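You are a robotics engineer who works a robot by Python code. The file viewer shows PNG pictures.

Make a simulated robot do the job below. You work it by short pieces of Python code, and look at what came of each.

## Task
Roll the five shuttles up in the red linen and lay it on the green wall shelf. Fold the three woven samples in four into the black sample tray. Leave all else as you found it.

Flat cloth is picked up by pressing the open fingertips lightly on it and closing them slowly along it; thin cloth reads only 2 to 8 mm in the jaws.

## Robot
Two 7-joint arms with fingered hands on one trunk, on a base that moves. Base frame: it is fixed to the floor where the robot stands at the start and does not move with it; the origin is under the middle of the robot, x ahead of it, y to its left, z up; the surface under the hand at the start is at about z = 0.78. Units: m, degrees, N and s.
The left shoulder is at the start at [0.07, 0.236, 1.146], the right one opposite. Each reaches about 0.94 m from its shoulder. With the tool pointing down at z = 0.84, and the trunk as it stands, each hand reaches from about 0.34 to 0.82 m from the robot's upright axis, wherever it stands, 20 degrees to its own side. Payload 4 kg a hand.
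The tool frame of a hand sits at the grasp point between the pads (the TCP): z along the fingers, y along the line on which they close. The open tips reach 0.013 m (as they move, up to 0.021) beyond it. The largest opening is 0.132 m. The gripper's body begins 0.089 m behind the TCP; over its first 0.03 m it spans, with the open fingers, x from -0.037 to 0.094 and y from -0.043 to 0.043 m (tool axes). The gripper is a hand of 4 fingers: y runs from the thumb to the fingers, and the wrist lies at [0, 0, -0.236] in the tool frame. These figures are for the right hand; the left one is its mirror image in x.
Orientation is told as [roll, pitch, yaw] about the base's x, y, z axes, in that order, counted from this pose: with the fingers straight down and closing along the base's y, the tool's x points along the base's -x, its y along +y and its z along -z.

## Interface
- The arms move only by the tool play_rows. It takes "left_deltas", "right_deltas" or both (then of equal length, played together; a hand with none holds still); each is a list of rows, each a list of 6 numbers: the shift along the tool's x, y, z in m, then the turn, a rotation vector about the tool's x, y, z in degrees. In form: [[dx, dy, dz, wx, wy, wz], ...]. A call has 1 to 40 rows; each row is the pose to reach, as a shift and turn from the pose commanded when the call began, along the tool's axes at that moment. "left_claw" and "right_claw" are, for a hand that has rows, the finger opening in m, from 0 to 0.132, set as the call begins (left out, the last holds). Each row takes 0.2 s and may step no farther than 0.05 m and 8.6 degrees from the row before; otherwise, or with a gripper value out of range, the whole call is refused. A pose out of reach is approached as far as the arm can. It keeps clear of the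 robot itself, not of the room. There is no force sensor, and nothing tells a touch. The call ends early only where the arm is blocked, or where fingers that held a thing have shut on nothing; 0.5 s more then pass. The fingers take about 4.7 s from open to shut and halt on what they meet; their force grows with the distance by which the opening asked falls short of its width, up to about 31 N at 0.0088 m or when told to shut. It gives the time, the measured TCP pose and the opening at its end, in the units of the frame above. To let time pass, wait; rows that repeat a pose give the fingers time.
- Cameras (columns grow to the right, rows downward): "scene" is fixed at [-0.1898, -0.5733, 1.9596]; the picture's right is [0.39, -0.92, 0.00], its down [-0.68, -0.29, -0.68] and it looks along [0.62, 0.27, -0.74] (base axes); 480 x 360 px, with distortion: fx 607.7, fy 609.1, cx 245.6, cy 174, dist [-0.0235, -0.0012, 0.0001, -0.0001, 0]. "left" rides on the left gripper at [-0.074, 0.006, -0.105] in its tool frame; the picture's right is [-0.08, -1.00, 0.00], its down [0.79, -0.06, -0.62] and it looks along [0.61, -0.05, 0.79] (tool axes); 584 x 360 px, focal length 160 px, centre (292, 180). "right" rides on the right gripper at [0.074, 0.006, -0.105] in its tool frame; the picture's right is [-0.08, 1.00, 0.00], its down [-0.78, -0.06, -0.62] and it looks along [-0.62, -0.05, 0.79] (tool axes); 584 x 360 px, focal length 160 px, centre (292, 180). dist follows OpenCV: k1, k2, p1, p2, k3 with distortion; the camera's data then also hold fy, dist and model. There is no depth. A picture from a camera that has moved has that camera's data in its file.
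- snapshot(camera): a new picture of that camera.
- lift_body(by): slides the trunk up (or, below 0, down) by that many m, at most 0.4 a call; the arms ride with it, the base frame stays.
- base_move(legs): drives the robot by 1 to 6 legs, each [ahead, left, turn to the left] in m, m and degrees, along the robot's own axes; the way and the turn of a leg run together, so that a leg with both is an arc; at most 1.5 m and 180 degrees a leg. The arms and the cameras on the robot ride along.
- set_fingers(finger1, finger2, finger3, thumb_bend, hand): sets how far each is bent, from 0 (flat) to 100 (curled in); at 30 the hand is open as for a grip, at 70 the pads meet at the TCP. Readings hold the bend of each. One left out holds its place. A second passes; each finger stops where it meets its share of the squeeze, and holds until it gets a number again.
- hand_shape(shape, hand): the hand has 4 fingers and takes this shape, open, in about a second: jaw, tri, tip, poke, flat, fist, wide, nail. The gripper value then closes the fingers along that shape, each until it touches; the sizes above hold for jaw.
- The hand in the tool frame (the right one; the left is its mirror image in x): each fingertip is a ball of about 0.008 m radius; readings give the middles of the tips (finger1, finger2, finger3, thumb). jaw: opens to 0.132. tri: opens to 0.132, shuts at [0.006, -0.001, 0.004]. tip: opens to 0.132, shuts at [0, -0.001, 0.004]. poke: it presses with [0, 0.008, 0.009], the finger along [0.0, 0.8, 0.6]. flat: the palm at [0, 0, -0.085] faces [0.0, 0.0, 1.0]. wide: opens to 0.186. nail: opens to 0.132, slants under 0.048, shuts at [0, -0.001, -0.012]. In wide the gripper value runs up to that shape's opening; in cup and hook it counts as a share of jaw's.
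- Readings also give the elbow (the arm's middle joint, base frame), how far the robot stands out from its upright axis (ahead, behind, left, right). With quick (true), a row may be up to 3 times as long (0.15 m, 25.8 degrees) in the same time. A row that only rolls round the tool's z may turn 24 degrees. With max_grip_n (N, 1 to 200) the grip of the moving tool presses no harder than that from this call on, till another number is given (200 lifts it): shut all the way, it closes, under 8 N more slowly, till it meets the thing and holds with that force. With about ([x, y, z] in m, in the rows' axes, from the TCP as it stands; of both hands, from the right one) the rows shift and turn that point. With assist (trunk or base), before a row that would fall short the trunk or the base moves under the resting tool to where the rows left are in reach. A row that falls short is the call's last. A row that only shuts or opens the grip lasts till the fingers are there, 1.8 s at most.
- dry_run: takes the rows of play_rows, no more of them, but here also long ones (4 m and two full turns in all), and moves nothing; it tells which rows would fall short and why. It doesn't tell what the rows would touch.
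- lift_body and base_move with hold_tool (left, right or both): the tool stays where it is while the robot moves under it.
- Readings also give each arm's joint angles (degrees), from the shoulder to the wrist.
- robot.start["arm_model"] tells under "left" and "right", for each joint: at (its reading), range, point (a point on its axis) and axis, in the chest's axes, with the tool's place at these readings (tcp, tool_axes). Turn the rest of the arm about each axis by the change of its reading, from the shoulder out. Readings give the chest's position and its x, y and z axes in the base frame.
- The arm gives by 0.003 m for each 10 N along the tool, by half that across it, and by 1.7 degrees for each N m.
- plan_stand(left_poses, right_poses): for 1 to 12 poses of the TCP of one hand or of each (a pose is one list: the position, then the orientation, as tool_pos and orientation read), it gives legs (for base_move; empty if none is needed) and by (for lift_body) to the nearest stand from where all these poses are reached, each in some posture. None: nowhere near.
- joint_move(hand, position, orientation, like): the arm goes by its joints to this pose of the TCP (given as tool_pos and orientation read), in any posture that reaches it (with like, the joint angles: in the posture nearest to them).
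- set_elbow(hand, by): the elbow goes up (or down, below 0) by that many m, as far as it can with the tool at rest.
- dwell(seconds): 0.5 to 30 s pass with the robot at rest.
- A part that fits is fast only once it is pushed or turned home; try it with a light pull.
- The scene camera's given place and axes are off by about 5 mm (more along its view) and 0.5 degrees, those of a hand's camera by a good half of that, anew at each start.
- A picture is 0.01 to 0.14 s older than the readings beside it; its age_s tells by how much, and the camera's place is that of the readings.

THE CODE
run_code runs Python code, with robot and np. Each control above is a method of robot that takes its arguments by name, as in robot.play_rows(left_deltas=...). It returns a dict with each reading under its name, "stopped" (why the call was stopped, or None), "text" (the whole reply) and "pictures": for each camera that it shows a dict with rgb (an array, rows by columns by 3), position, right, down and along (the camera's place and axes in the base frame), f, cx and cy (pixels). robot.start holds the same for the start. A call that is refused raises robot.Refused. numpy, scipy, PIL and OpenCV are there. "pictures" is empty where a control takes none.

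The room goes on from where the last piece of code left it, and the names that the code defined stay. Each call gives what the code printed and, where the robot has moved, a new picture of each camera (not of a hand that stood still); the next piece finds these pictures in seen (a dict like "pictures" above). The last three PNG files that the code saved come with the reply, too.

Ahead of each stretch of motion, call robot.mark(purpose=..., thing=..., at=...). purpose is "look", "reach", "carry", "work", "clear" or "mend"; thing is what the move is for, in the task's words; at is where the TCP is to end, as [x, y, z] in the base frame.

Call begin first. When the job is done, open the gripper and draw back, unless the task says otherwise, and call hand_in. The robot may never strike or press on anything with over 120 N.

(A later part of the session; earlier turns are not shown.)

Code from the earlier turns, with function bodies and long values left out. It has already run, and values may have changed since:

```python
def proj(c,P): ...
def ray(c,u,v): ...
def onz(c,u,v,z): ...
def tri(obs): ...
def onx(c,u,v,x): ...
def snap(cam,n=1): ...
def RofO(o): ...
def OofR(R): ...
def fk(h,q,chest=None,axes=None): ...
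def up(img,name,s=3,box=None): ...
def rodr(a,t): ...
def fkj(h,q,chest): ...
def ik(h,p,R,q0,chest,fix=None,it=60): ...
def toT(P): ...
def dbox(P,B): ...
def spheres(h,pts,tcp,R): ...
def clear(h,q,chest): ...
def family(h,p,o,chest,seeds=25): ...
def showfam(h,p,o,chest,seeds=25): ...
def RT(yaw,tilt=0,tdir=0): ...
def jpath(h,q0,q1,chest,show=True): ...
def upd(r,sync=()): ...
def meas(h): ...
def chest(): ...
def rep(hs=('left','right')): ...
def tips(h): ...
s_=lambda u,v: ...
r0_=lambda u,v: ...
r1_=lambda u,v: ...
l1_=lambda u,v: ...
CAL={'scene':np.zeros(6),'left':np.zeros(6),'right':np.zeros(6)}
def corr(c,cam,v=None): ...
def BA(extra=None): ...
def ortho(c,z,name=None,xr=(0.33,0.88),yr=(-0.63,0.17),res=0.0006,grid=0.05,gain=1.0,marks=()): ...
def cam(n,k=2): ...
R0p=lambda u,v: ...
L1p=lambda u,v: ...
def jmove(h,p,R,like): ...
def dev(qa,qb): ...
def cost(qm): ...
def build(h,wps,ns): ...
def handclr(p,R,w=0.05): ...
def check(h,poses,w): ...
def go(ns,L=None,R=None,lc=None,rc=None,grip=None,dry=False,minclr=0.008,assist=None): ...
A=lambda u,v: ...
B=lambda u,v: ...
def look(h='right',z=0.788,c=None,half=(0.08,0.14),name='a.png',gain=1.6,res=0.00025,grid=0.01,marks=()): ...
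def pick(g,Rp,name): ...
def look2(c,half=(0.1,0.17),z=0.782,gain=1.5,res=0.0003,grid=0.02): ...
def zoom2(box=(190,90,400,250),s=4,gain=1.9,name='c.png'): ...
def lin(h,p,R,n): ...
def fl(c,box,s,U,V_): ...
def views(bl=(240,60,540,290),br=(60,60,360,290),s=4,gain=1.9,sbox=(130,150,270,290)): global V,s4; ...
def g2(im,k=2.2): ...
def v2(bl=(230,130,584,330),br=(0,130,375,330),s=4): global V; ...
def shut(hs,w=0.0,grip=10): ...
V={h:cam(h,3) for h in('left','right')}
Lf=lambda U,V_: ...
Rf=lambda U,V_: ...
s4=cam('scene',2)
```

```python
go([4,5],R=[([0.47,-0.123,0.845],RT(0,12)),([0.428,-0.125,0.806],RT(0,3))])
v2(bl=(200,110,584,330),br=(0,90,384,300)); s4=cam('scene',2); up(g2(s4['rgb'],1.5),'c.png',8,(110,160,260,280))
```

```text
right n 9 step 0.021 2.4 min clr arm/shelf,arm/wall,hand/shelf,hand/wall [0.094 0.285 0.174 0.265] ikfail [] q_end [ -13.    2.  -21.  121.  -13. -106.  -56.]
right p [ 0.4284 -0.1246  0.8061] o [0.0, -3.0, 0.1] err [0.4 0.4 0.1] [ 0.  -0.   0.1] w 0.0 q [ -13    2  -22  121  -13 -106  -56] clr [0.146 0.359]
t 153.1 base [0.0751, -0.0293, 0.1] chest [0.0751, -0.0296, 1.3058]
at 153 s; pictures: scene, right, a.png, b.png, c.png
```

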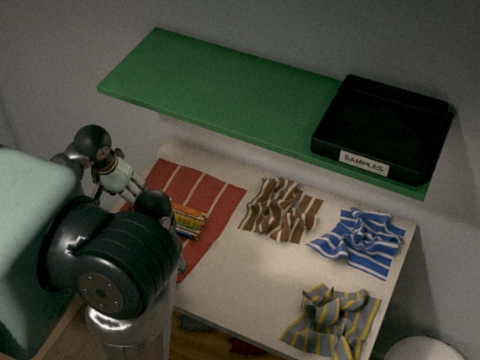

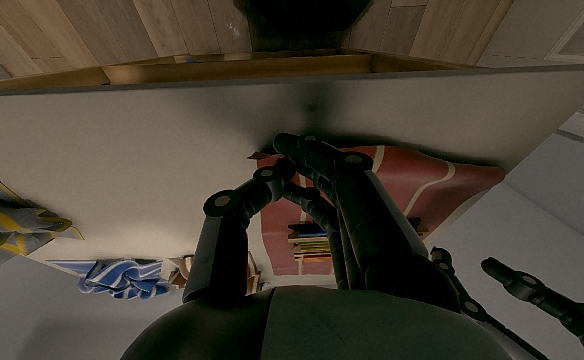

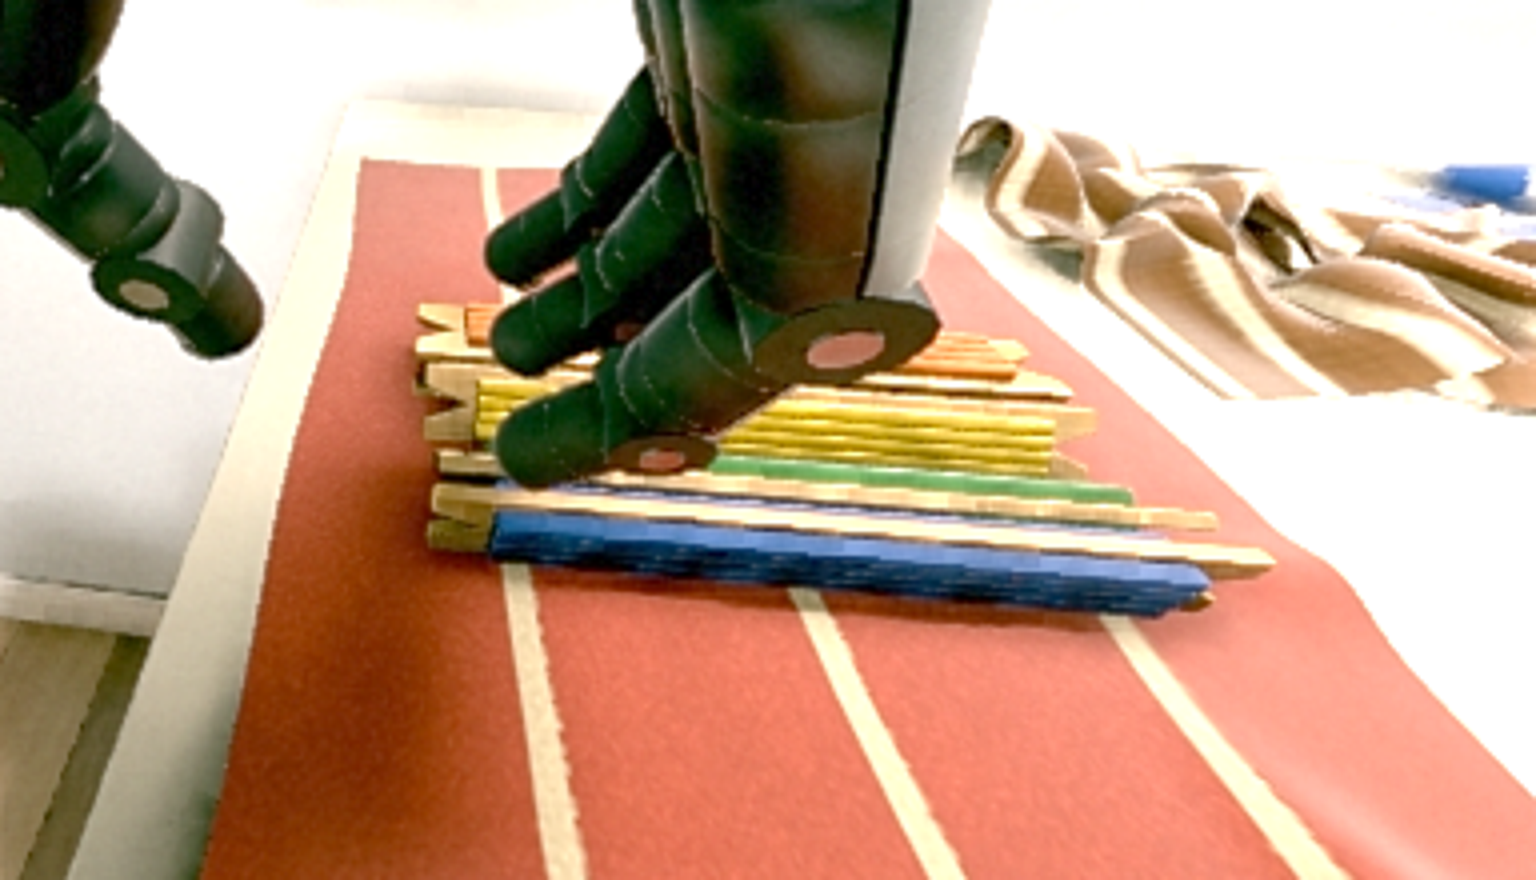

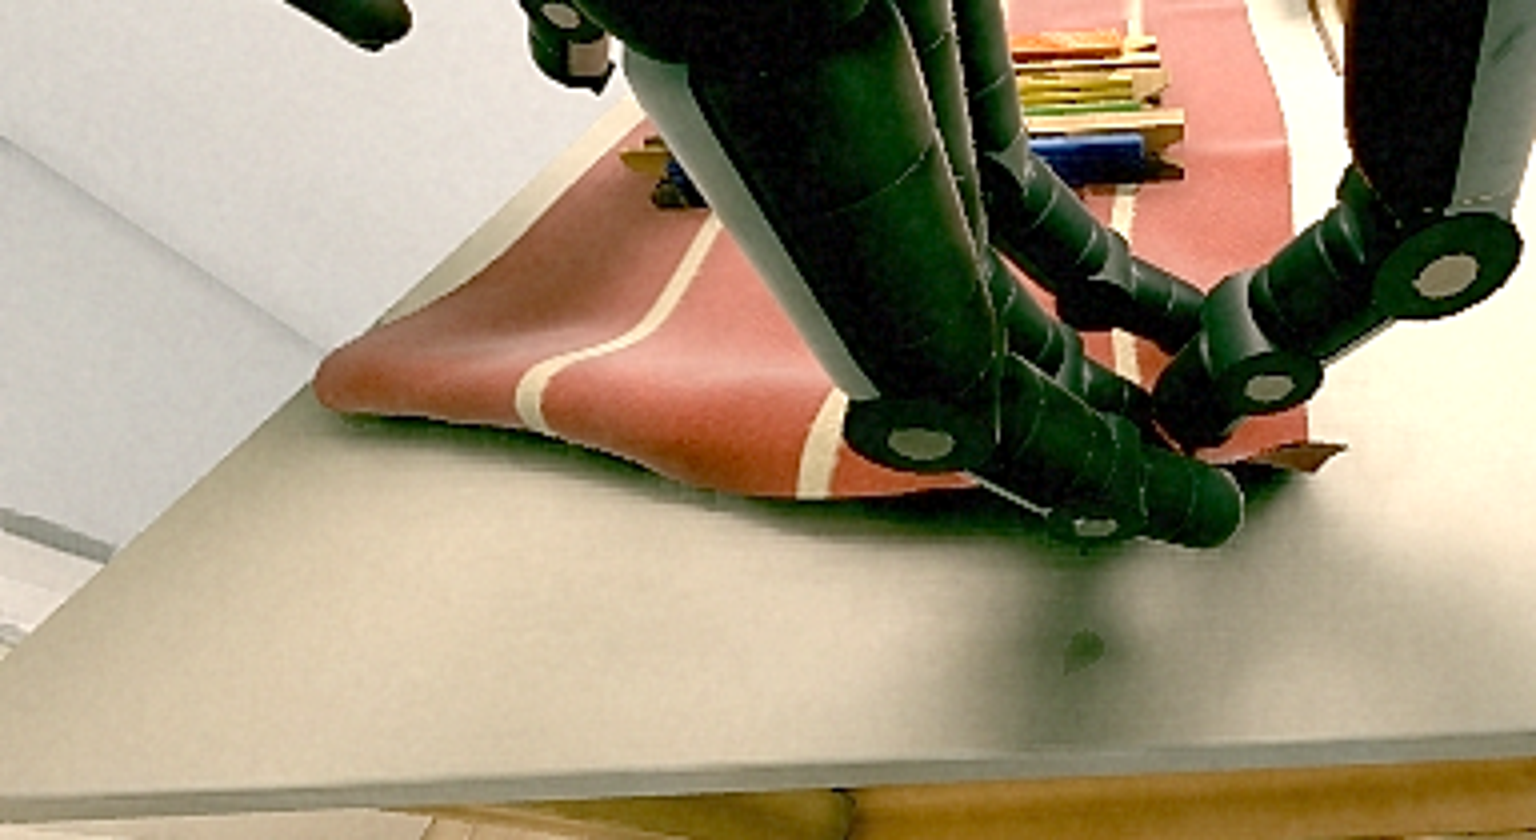

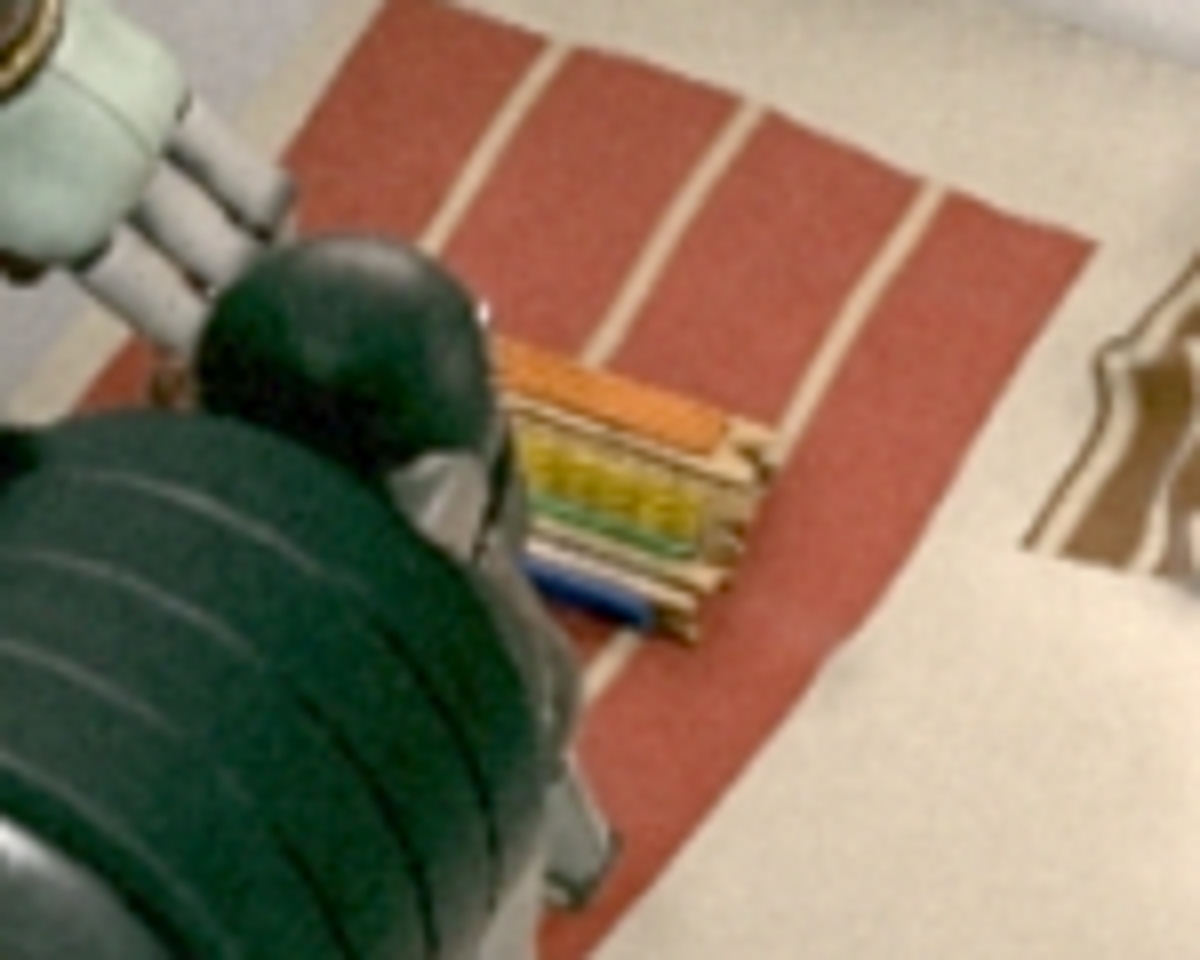

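```python
Lf=lambda U,V_:fl(V['left'],(200,110),4,U,V_); Rf=lambda U,V_:fl(V['right'],(0,90),4,U,V_)
for n,a,b in [('blue top R',Lf(1274,560),Rf(1183,113)),('blue bottom R',Lf(1213,600),Rf(1183,176)),('blue top L',Lf(432,492),Rf(622,157)),('blue bottom L',Lf(428,545),Rf(654,204)),('yellow top R',Lf(1096,412),Rf(1166,72)),('orange NR',Lf(1072,390),Rf(1160,58)),('orange FR',Lf(1027,350),Rf(1156,38))]:
    p,e=tri([a,b]); print(n,p.round(4),np.round(e,4))
RLs=RT(-91)
print(go([8,5,3],L=[([0.562,0.03,0.84],RT(225,8)),([0.572,0.005,0.822],RT(265,1)),([0.573,0.002,0.798],RLs)],lc=0.11,dry=True))
```

```text
blue top R [ 0.5485 -0.139   0.7991] [0.0027 0.0027]
blue bottom R [ 0.5478 -0.1401  0.7785] [0.0001 0.0001]
blue top L [0.5517 0.046  0.7939] [0.0002 0.0002]
blue bottom L [0.5488 0.0453 0.7766] [0.001 0.001]
yellow top R [ 0.5916 -0.1373  0.7951] [0.0007 0.0007]
orange NR [ 0.5985 -0.1353  0.7969] [0.0012 0.0012]
orange FR [ 0.6148 -0.1347  0.7973] [0.0016 0.0016]
  left n 16 step 0.010 9.9 min clr arm/shelf,arm/wall,hand/shelf,hand/wall [0.023 0.212 0.183 0.181] ikfail [] q_end [  18.   -2.  -38.   86.   37. -106.   -0.]
False
at 153 s; pictures: scene
```

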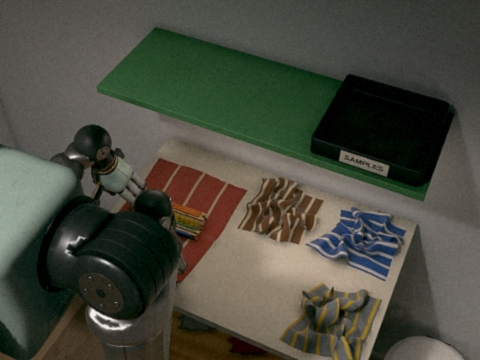

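```python
rep()
c=cam('scene',4)
print(c.keys())
up(c['rgb'],'s.png',3)
```

```text
left p [0.555  0.0613 0.8461] o [-0.1, 14.2, 179.8] err [0.  1.3 0.1] [ 0.1 -0.2 -0.2] w 0.045 q [   5    7  -29  112    6 -101  -66] clr [0.064 0.256]
right p [ 0.4284 -0.1246  0.8061] o [0.0, -3.0, 0.1] err [0.4 0.4 0.1] [ 0.  -0.   0.1] w 0.0 q [ -13    2  -22  121  -13 -106  -56] clr [0.146 0.359]
t 153.1 base [0.0751, -0.0293, 0.1] chest [0.0751, -0.0296, 1.3058]
dict_keys(['position', 'right', 'down', 'along', 'f', 'cx', 'cy', 'fy', 'dist', 'model', 'age_s', 'rgb'])
at 153 s; pictures: s.png
```

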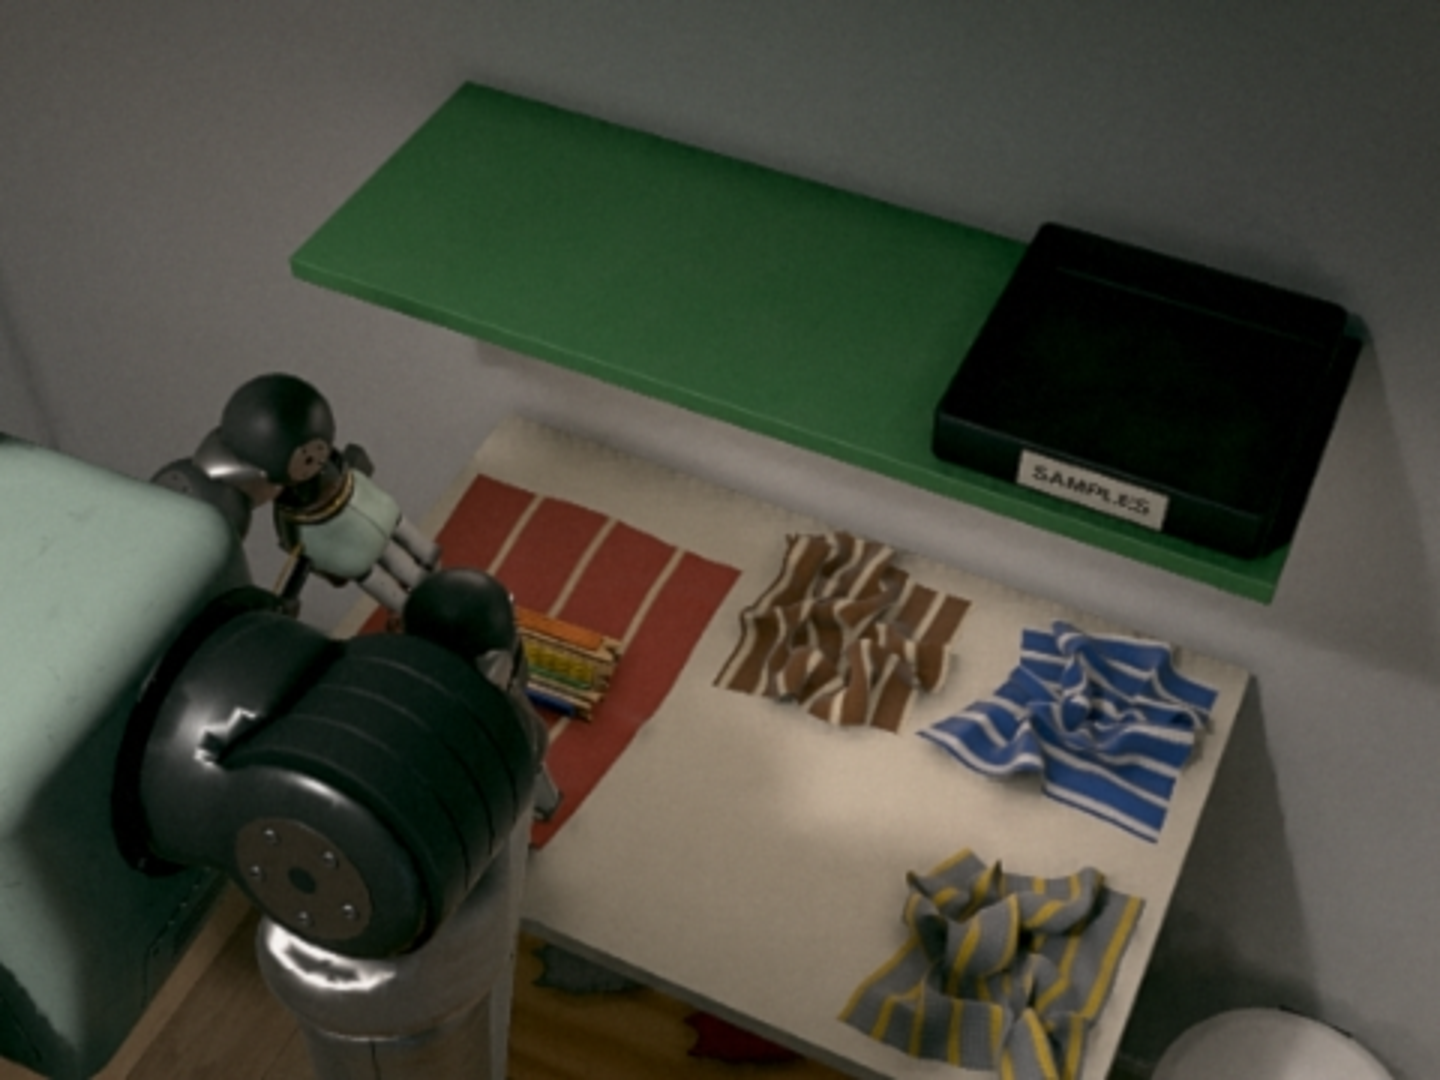

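```python
v2(bl=(0,0,584,360),br=(0,0,584,360),s=2.6)
ortho(cam('scene',4),0.79,'c.png',xr=(0.38,0.80),yr=(-0.25,0.15),res=0.0004,grid=0.02,gain=1.7)
import time
```

```text
at 153 s; pictures: a.png, b.png, c.png
```

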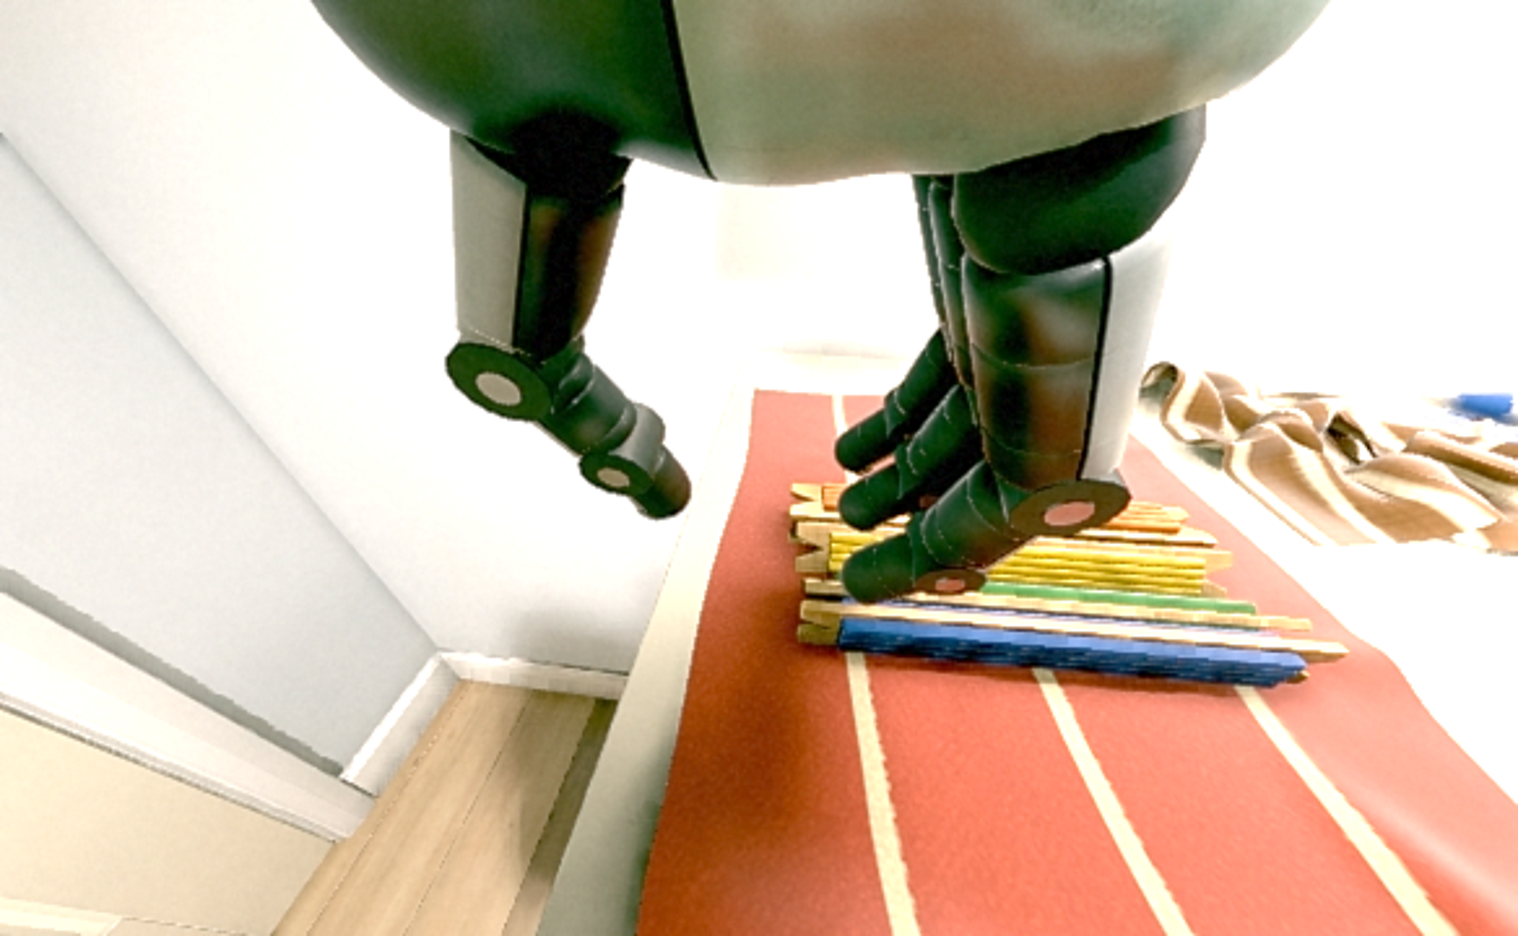

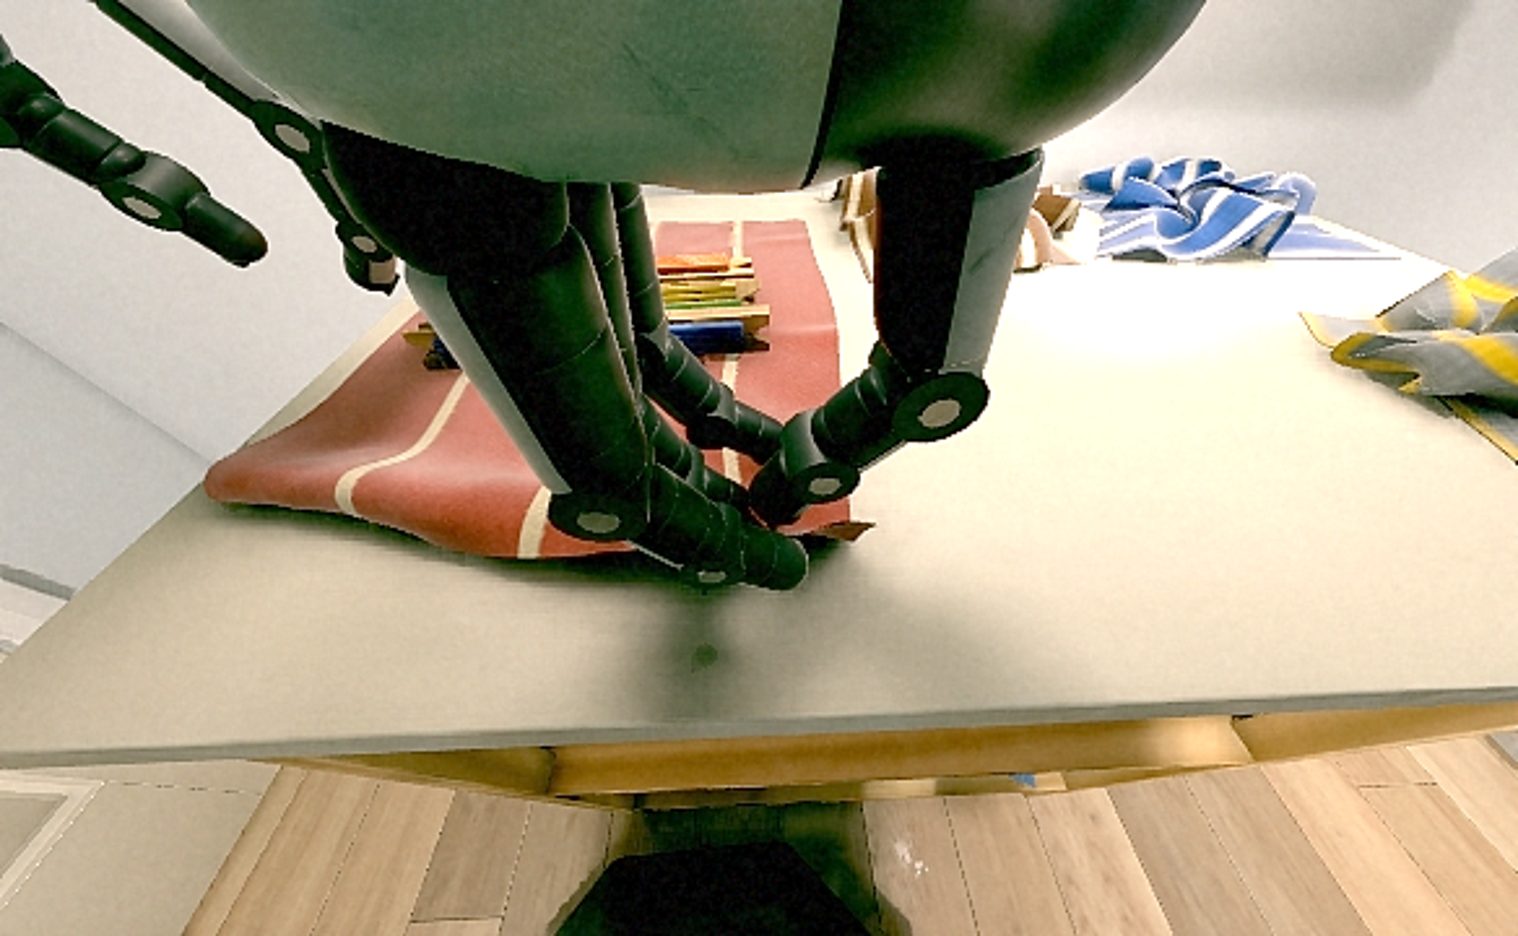

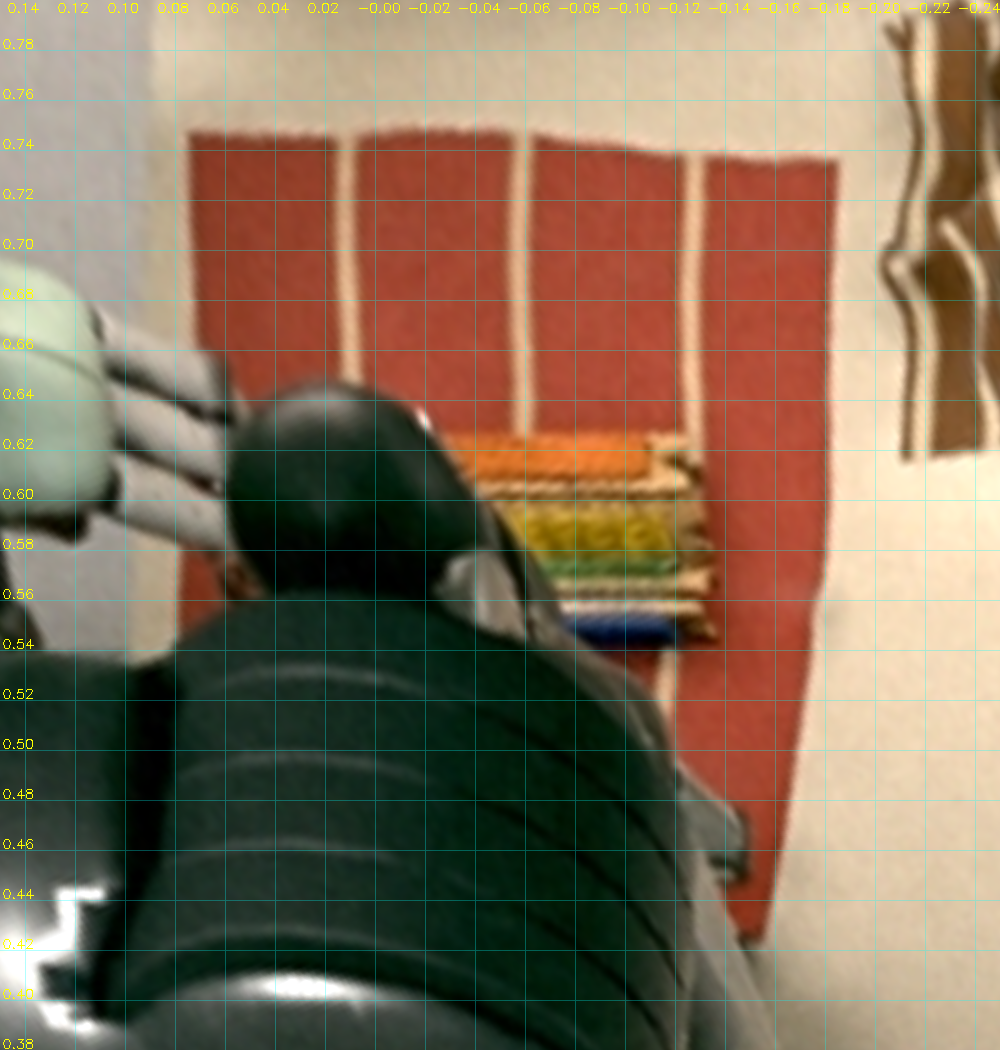

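```python
Rr=[([0.428,-0.127,0.809],RT(0,4)),([0.455,-0.145,0.845],RT(0,12)),([0.53,-0.175,0.86],RT(0,16))]
for y in (91,269):
    print(y,go([3,5,6],L=[([0.557,0.056,0.848],RT(180+(y-180)*0.2,14)),([0.565,0.035,0.848],RT(180+(y-180)*0.57,13)),([0.575,0.018,0.845],RT(y,11))],R=Rr,lc=0.115,rc=0.05,dry=True))
print(robot.start['arm_model']['left'])
```

```text
  left n 14 step 0.005 8.4 min clr arm/shelf,arm/wall,hand/shelf,hand/wall [0.033 0.228 0.176 0.178] ikfail [] q_end [   9.   -6.  -20.  102.  -26. -104. -134.]
  right n 14 step 0.019 2.0 min clr arm/shelf,arm/wall,hand/shelf,hand/wall [0.08  0.274 0.174 0.254] ikfail [] q_end [  -5.    2.  -13.  122.  -13. -101.  -64.]
91 True
  left n 14 step 0.005 8.4 min clr arm/shelf,arm/wall,hand/shelf,hand/wall [0.033 0.228 0.176 0.179] ikfail [] q_end [  17.    6.  -44.  102.   37. -105.    6.]
  right n 14 step 0.019 2.0 min clr arm/shelf,arm/wall,hand/shelf,hand/wall [0.08  0.274 0.174 0.254] ikfail [] q_end [  -5.    2.  -13.  122.  -13. -101.  -64.]
269 True
{'at': [140.49, 1.86, -127.51, 77.12, -69.9, 56.31, -111.51], 'range': [[-66.0, 170.0], [-23.0, 147.0], [-147.0, 147.0], [2.0, 144.0], [-84.0, 84.0], [-115.0, 115.0], [-172.0, 172.0]], 'point': [[0.0664, 0.1643, 0.0002], [0.0664, 0.2376, 0.0001], [0.1324, 0.2411, 0.0806], [0.3018, 0.2244, 0.2571], [0.4904, 0.0164, 0.232], [0.5513, 0.0405, 0.1888], [0.5517, 0.0403, 0.1338]], 'axis': [[0.0, -1.0, 0.0018], [-0.7735, 0.0012, 0.6338], [-0.6335, -0.0338, -0.773], [0.6011, 0.6076, -0.5192], [-0.509, -0.2099, -0.8348], [-0.372, 0.9282, -0.0065], [-0.0071, 0.0042, 1.0]], 'slides': [False, False, False, False, False, False, False], 'tcp': [0.553, 0.0395, -0.0475], 'tool_axes': [[-1.0, -0.0058, -0.007], [-0.0058, 1.0, -0.0042], [0.0071, -0.0042, -1.0]]}
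at 153 s; pictures: scene
```

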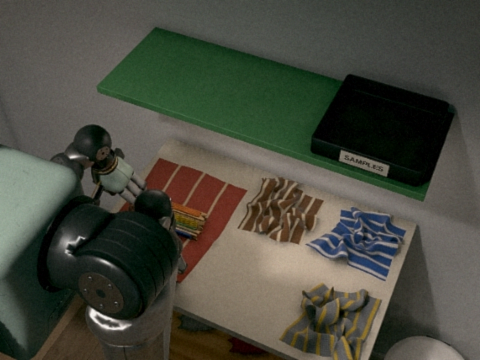

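```python
robot.mark(purpose='mend',thing='shuttles spread on the red linen',at=[0.575,-0.042,0.845])
y=269
go([3,5,6],L=[([0.557,0.056,0.848],RT(180+(y-180)*0.2,14)),([0.565,0.035,0.848],RT(180+(y-180)*0.57,13)),([0.575,0.018,0.845],RT(y,11))],R=Rr,lc=0.115,rc=0.05)
upd(robot.base_move(legs=[[0,-0.06,0]]),sync=('left','right')); rep()
v2(bl=(0,0,584,360),br=(0,0,584,360),s=2.6)
up(cam('scene',3)['rgb']*1.6,'c.png',6,(100,130,300,310))
```

```text
left n 14 step 0.005 8.4 min clr arm/shelf,arm/wall,hand/shelf,hand/wall [0.033 0.228 0.176 0.179] ikfail [] q_end [  17.    6.  -44.  102.   37. -105.    6.]
  right n 14 step 0.019 2.0 min clr arm/shelf,arm/wall,hand/shelf,hand/wall [0.08  0.274 0.174 0.254] ikfail [] q_end [  -5.    2.  -13.  122.  -13. -101.  -64.]
left p [0.5749 0.0193 0.8454] o [11.1, 0.1, -91.0] err [-0.1  1.3  0.4] [-0.1 -0.1 -0. ] w 0.1148 q [  16    6  -43  102   35 -104    7] clr [0.034 0.23 ]
right p [ 0.5302 -0.1748  0.8602] o [0.3, -15.7, 0.1] err [0.2 0.2 0.2] [0.3 0.3 0.2] w 0.0498 q [  -5    2  -12  122  -14 -101  -64] clr [0.081 0.275]
t 156.4 base [0.0751, -0.0293, 0.1] chest [0.0754, -0.0299, 1.3058]
left p [ 0.5751 -0.0415  0.8452] o [11.1, 0.2, -91.0] err [0. 0. 0.] [0. 0. 0.] w 0.1148 q [  17    6  -43  102   35 -104    7] clr [0.031 0.227]
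right p [ 0.5302 -0.2347  0.8597] o [-0.1, -16.1, 0.2] err [0. 0. 0.] [0. 0. 0.] w 0.0498 q [  -5    2  -13  122  -14 -101  -64] clr [0.08  0.274]
t 157.9 base [0.0715, -0.0882, 0.2] chest [0.0759, -0.0898, 1.3058]
at 158 s; pictures: scene, right, left, a.png, b.png, c.png
```

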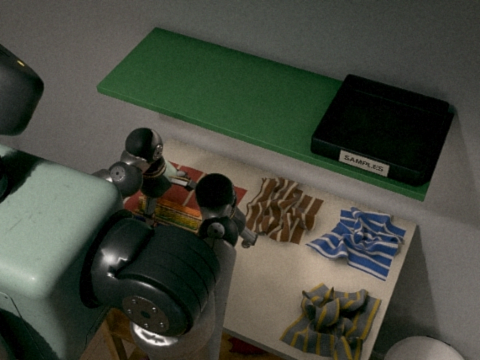

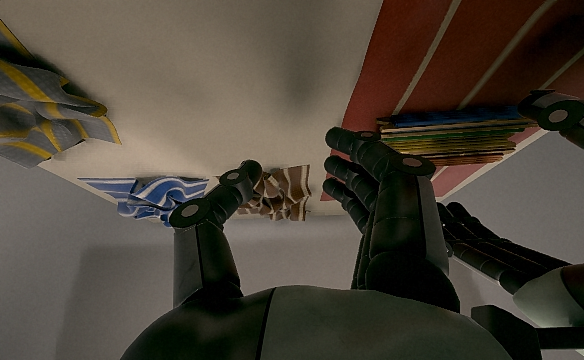

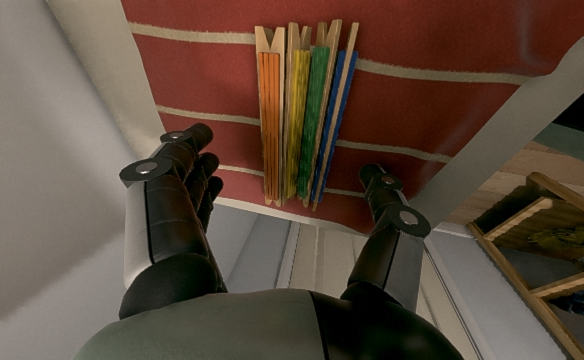

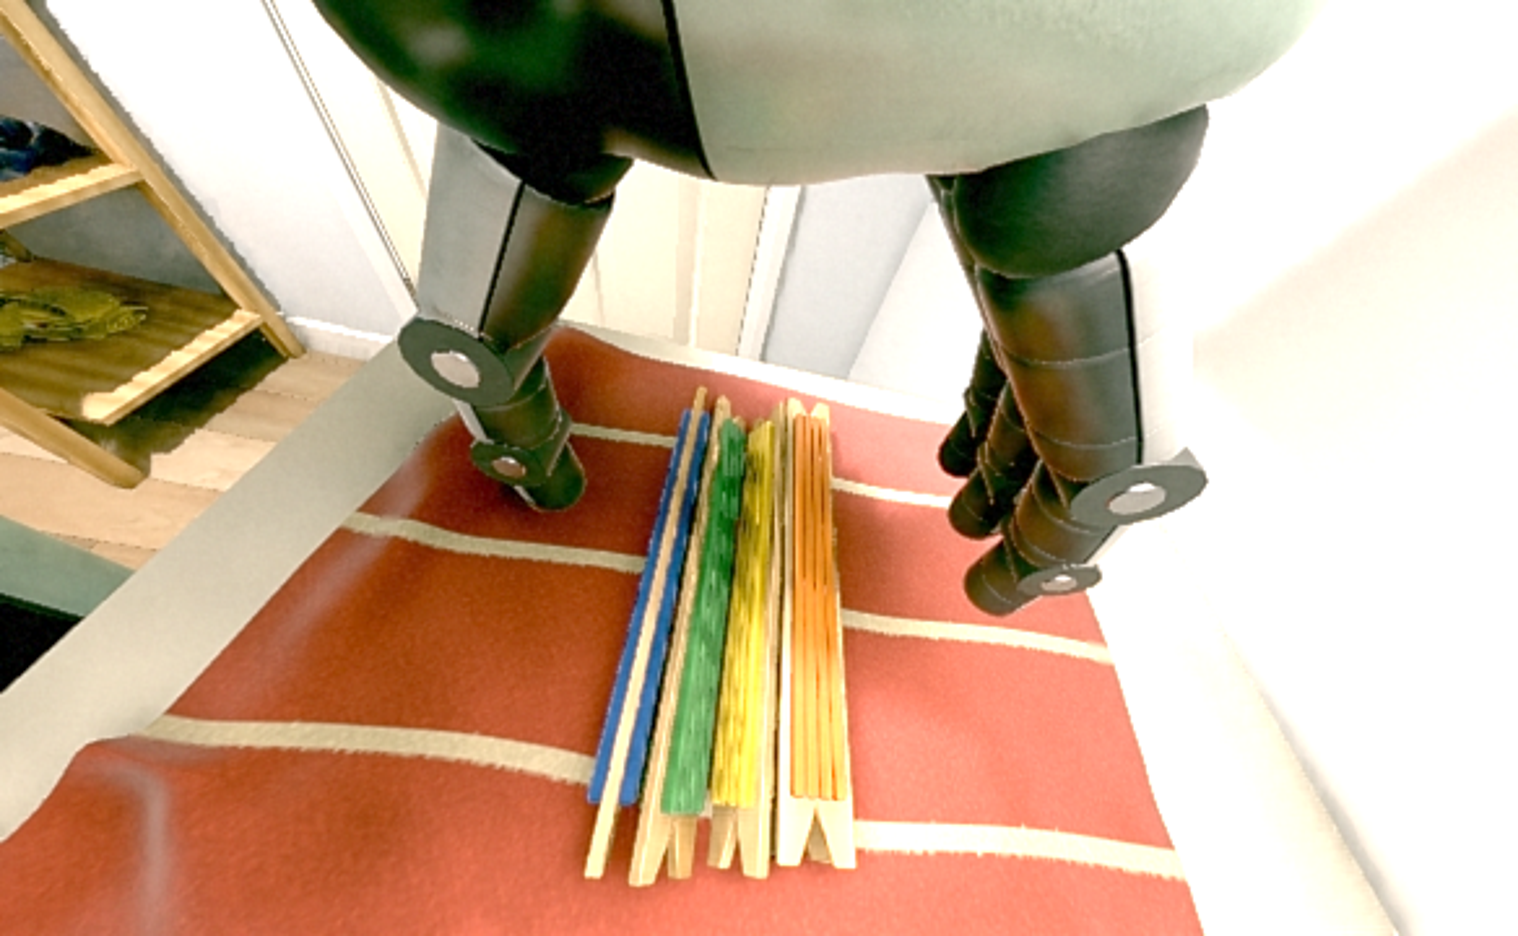

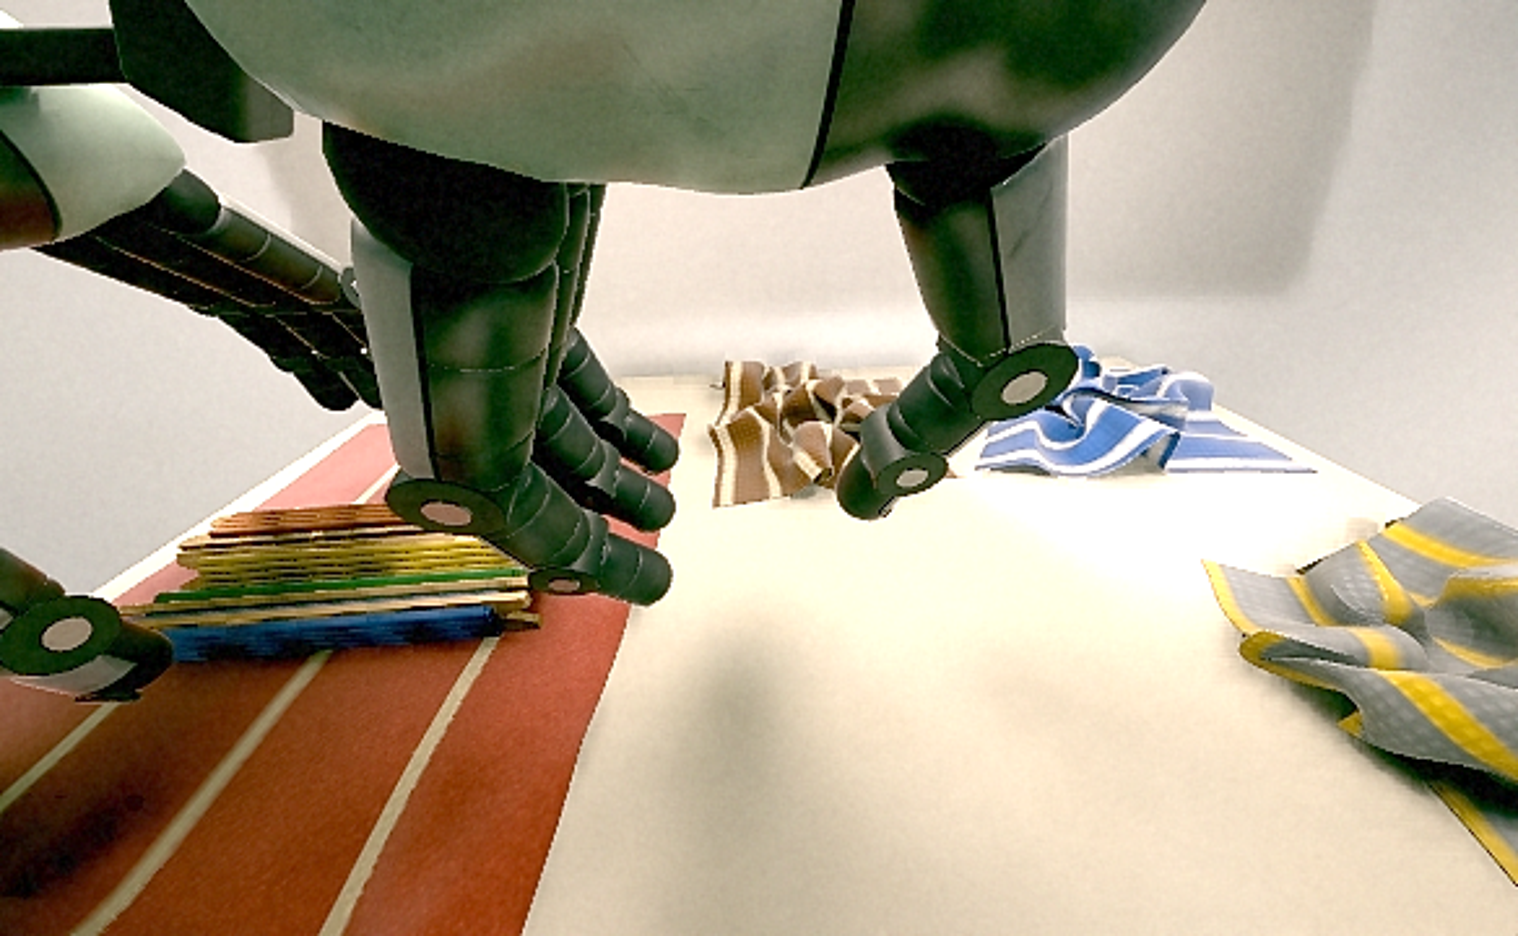

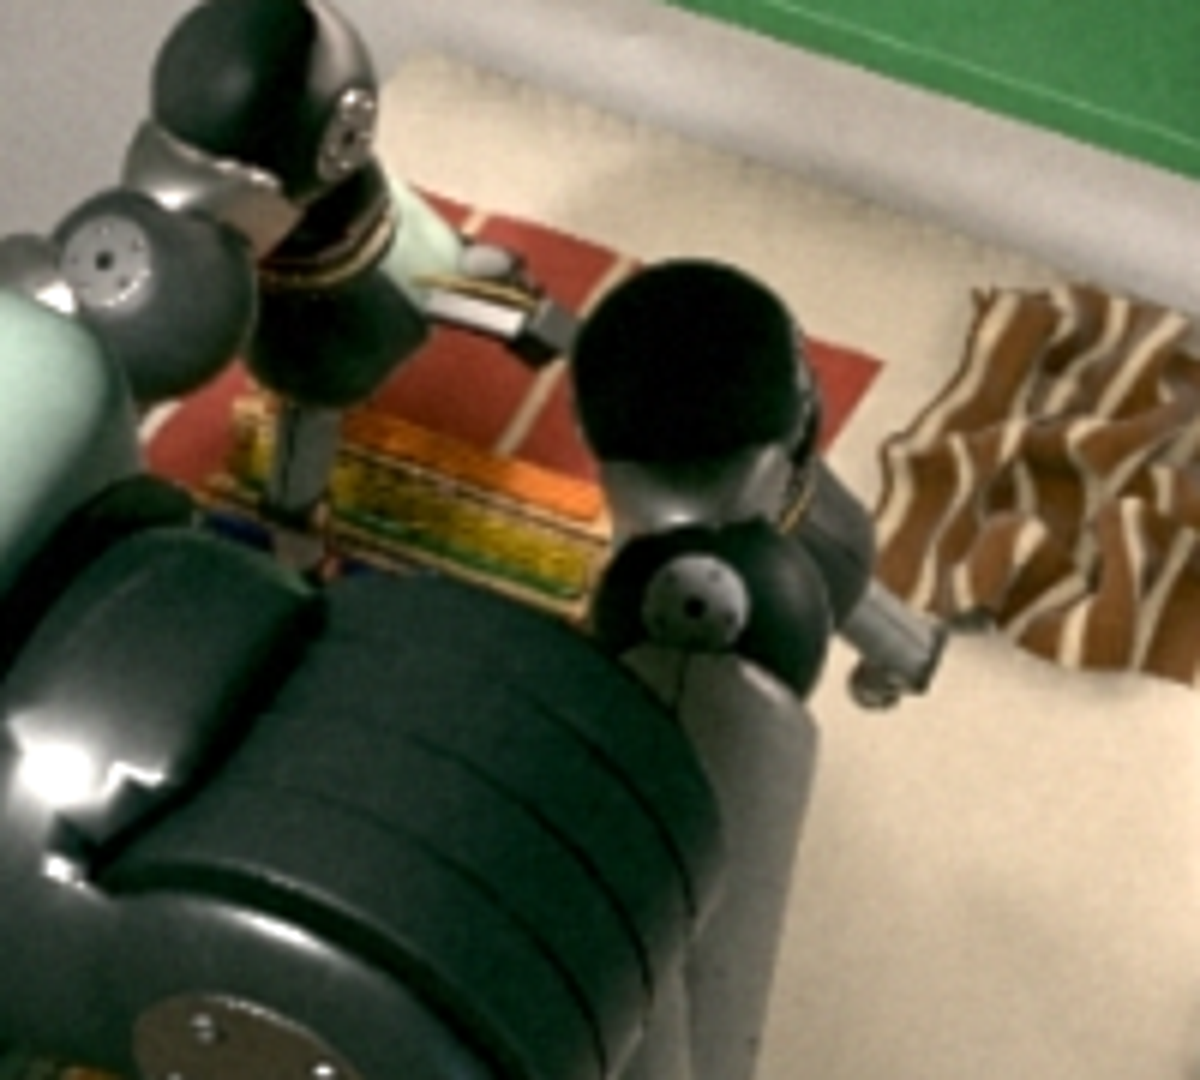

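```python
ortho(V['left'],0.800,'a.png',xr=(0.49,0.67),yr=(-0.16,0.09),res=0.0002,grid=0.01,gain=1.7)
ortho(V['left'],0.782,'b.png',xr=(0.36,0.78),yr=(-0.20,0.14),res=0.0004,grid=0.02,gain=1.7)
print(V['left']['position'],tips('left'))
```

```text
[ 0.55793897 -0.11307318  0.94675063] [[ 0.63913    -0.06614566  0.85215774]
 [ 0.64012523 -0.04275823  0.85184503]
 [ 0.64132045 -0.01947979  0.85310017]
 [ 0.51045865 -0.03991631  0.82935677]]
at 158 s; pictures: a.png, b.png
```

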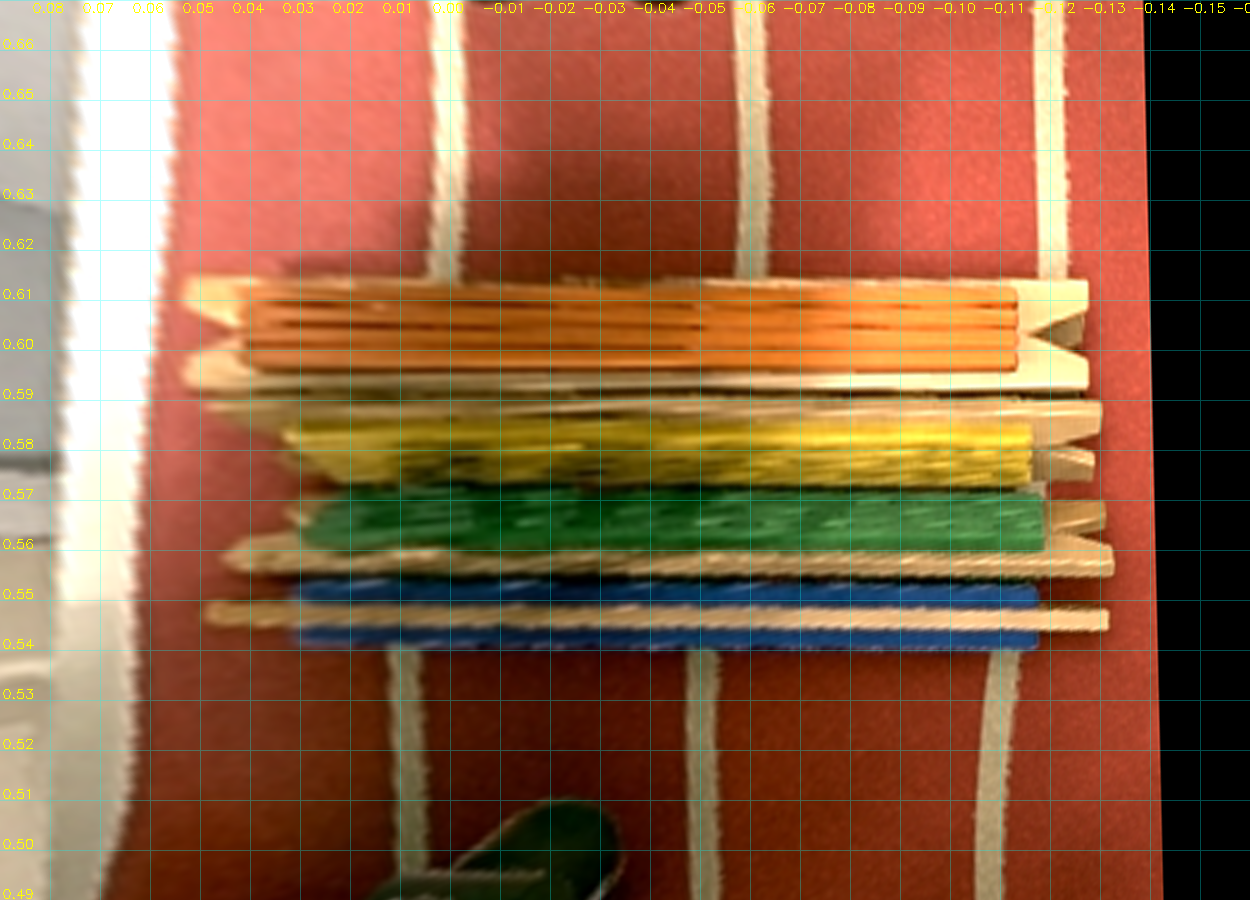

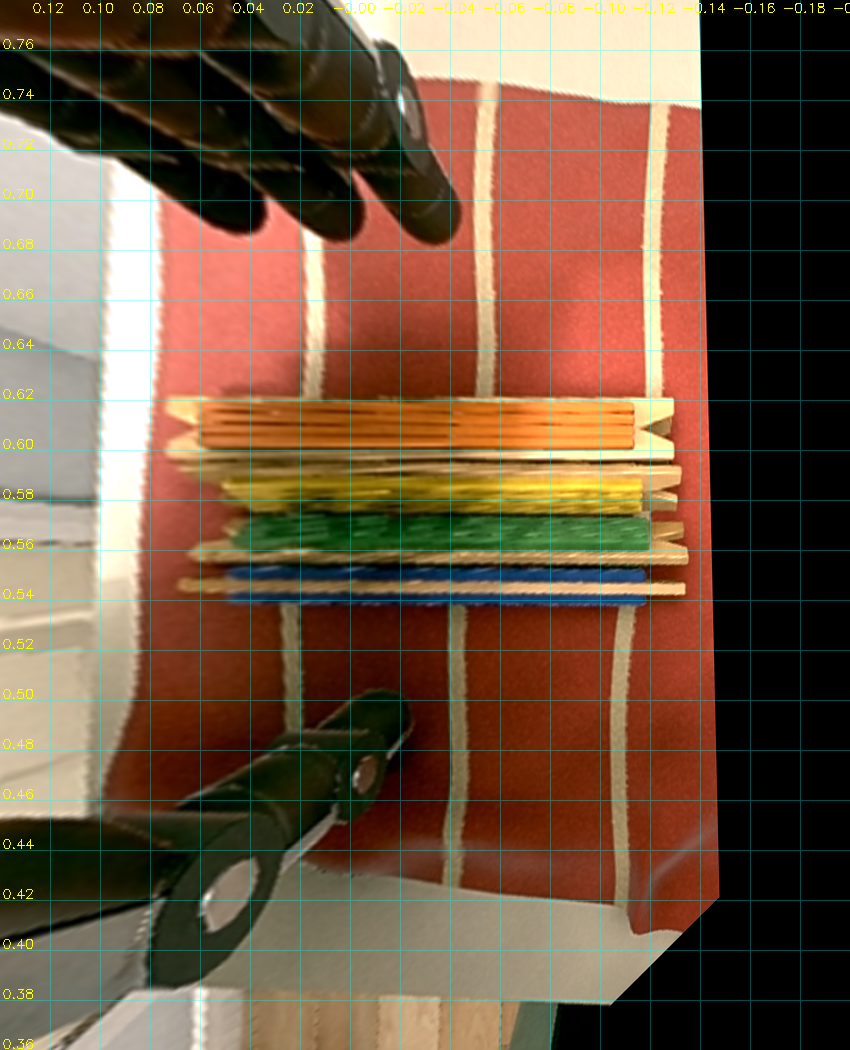

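```python
robot.mark(purpose='reach',thing='the five shuttles',at=[0.577,-0.043,0.7965])
go([3,3],L=[([0.577,-0.043,0.815],RT(270,2)),([0.577,-0.043,0.7968],RT(270))],lc=0.10)
robot.mark(purpose='work',thing='the five shuttles',at=[0.577,-0.043,0.7965])
shut(['left'],0.05,grip=8)
v2(bl=(130,130,470,360),br=(0,130,375,330),s=4)
```

```text
left n 6 step 0.013 4.2 min clr arm/shelf,arm/wall,hand/shelf,hand/wall [0.026 0.206 0.19  0.173] ikfail [] q_end [  17.   -2.  -35.   87.   34. -106.    1.]
left p [ 0.577  -0.0426  0.7968] o [0.2, -0.1, -90.1] err [0.  0.4 0. ] [-0.1 -0.2 -0.1] w 0.0999 q [  17   -2  -35   88   34 -105    1] clr [0.045 0.208]
t 159.5 base [0.0715, -0.0881, 0.2] chest [0.0759, -0.0895, 1.3058]
left p [ 0.5778 -0.0427  0.7983] o [0.5, -0.1, -90.1] err [0.8 0.3 1.5] [-0.1 -0.5 -0.1] w 0.0545 q [  17   -2  -35   88   34 -105    1] clr [0.044 0.207]
t 164.6 base [0.0715, -0.0881, 0.2] chest [0.0758, -0.0895, 1.3058]
[[-0.0217, 0.0309, 0.0046], [-0.0001, 0.0316, 0.0043], [0.022, 0.0308, 0.0052], [0.0004, -0.0417, 0.0031]]
at 165 s; pictures: scene, left, a.png, b.png
```

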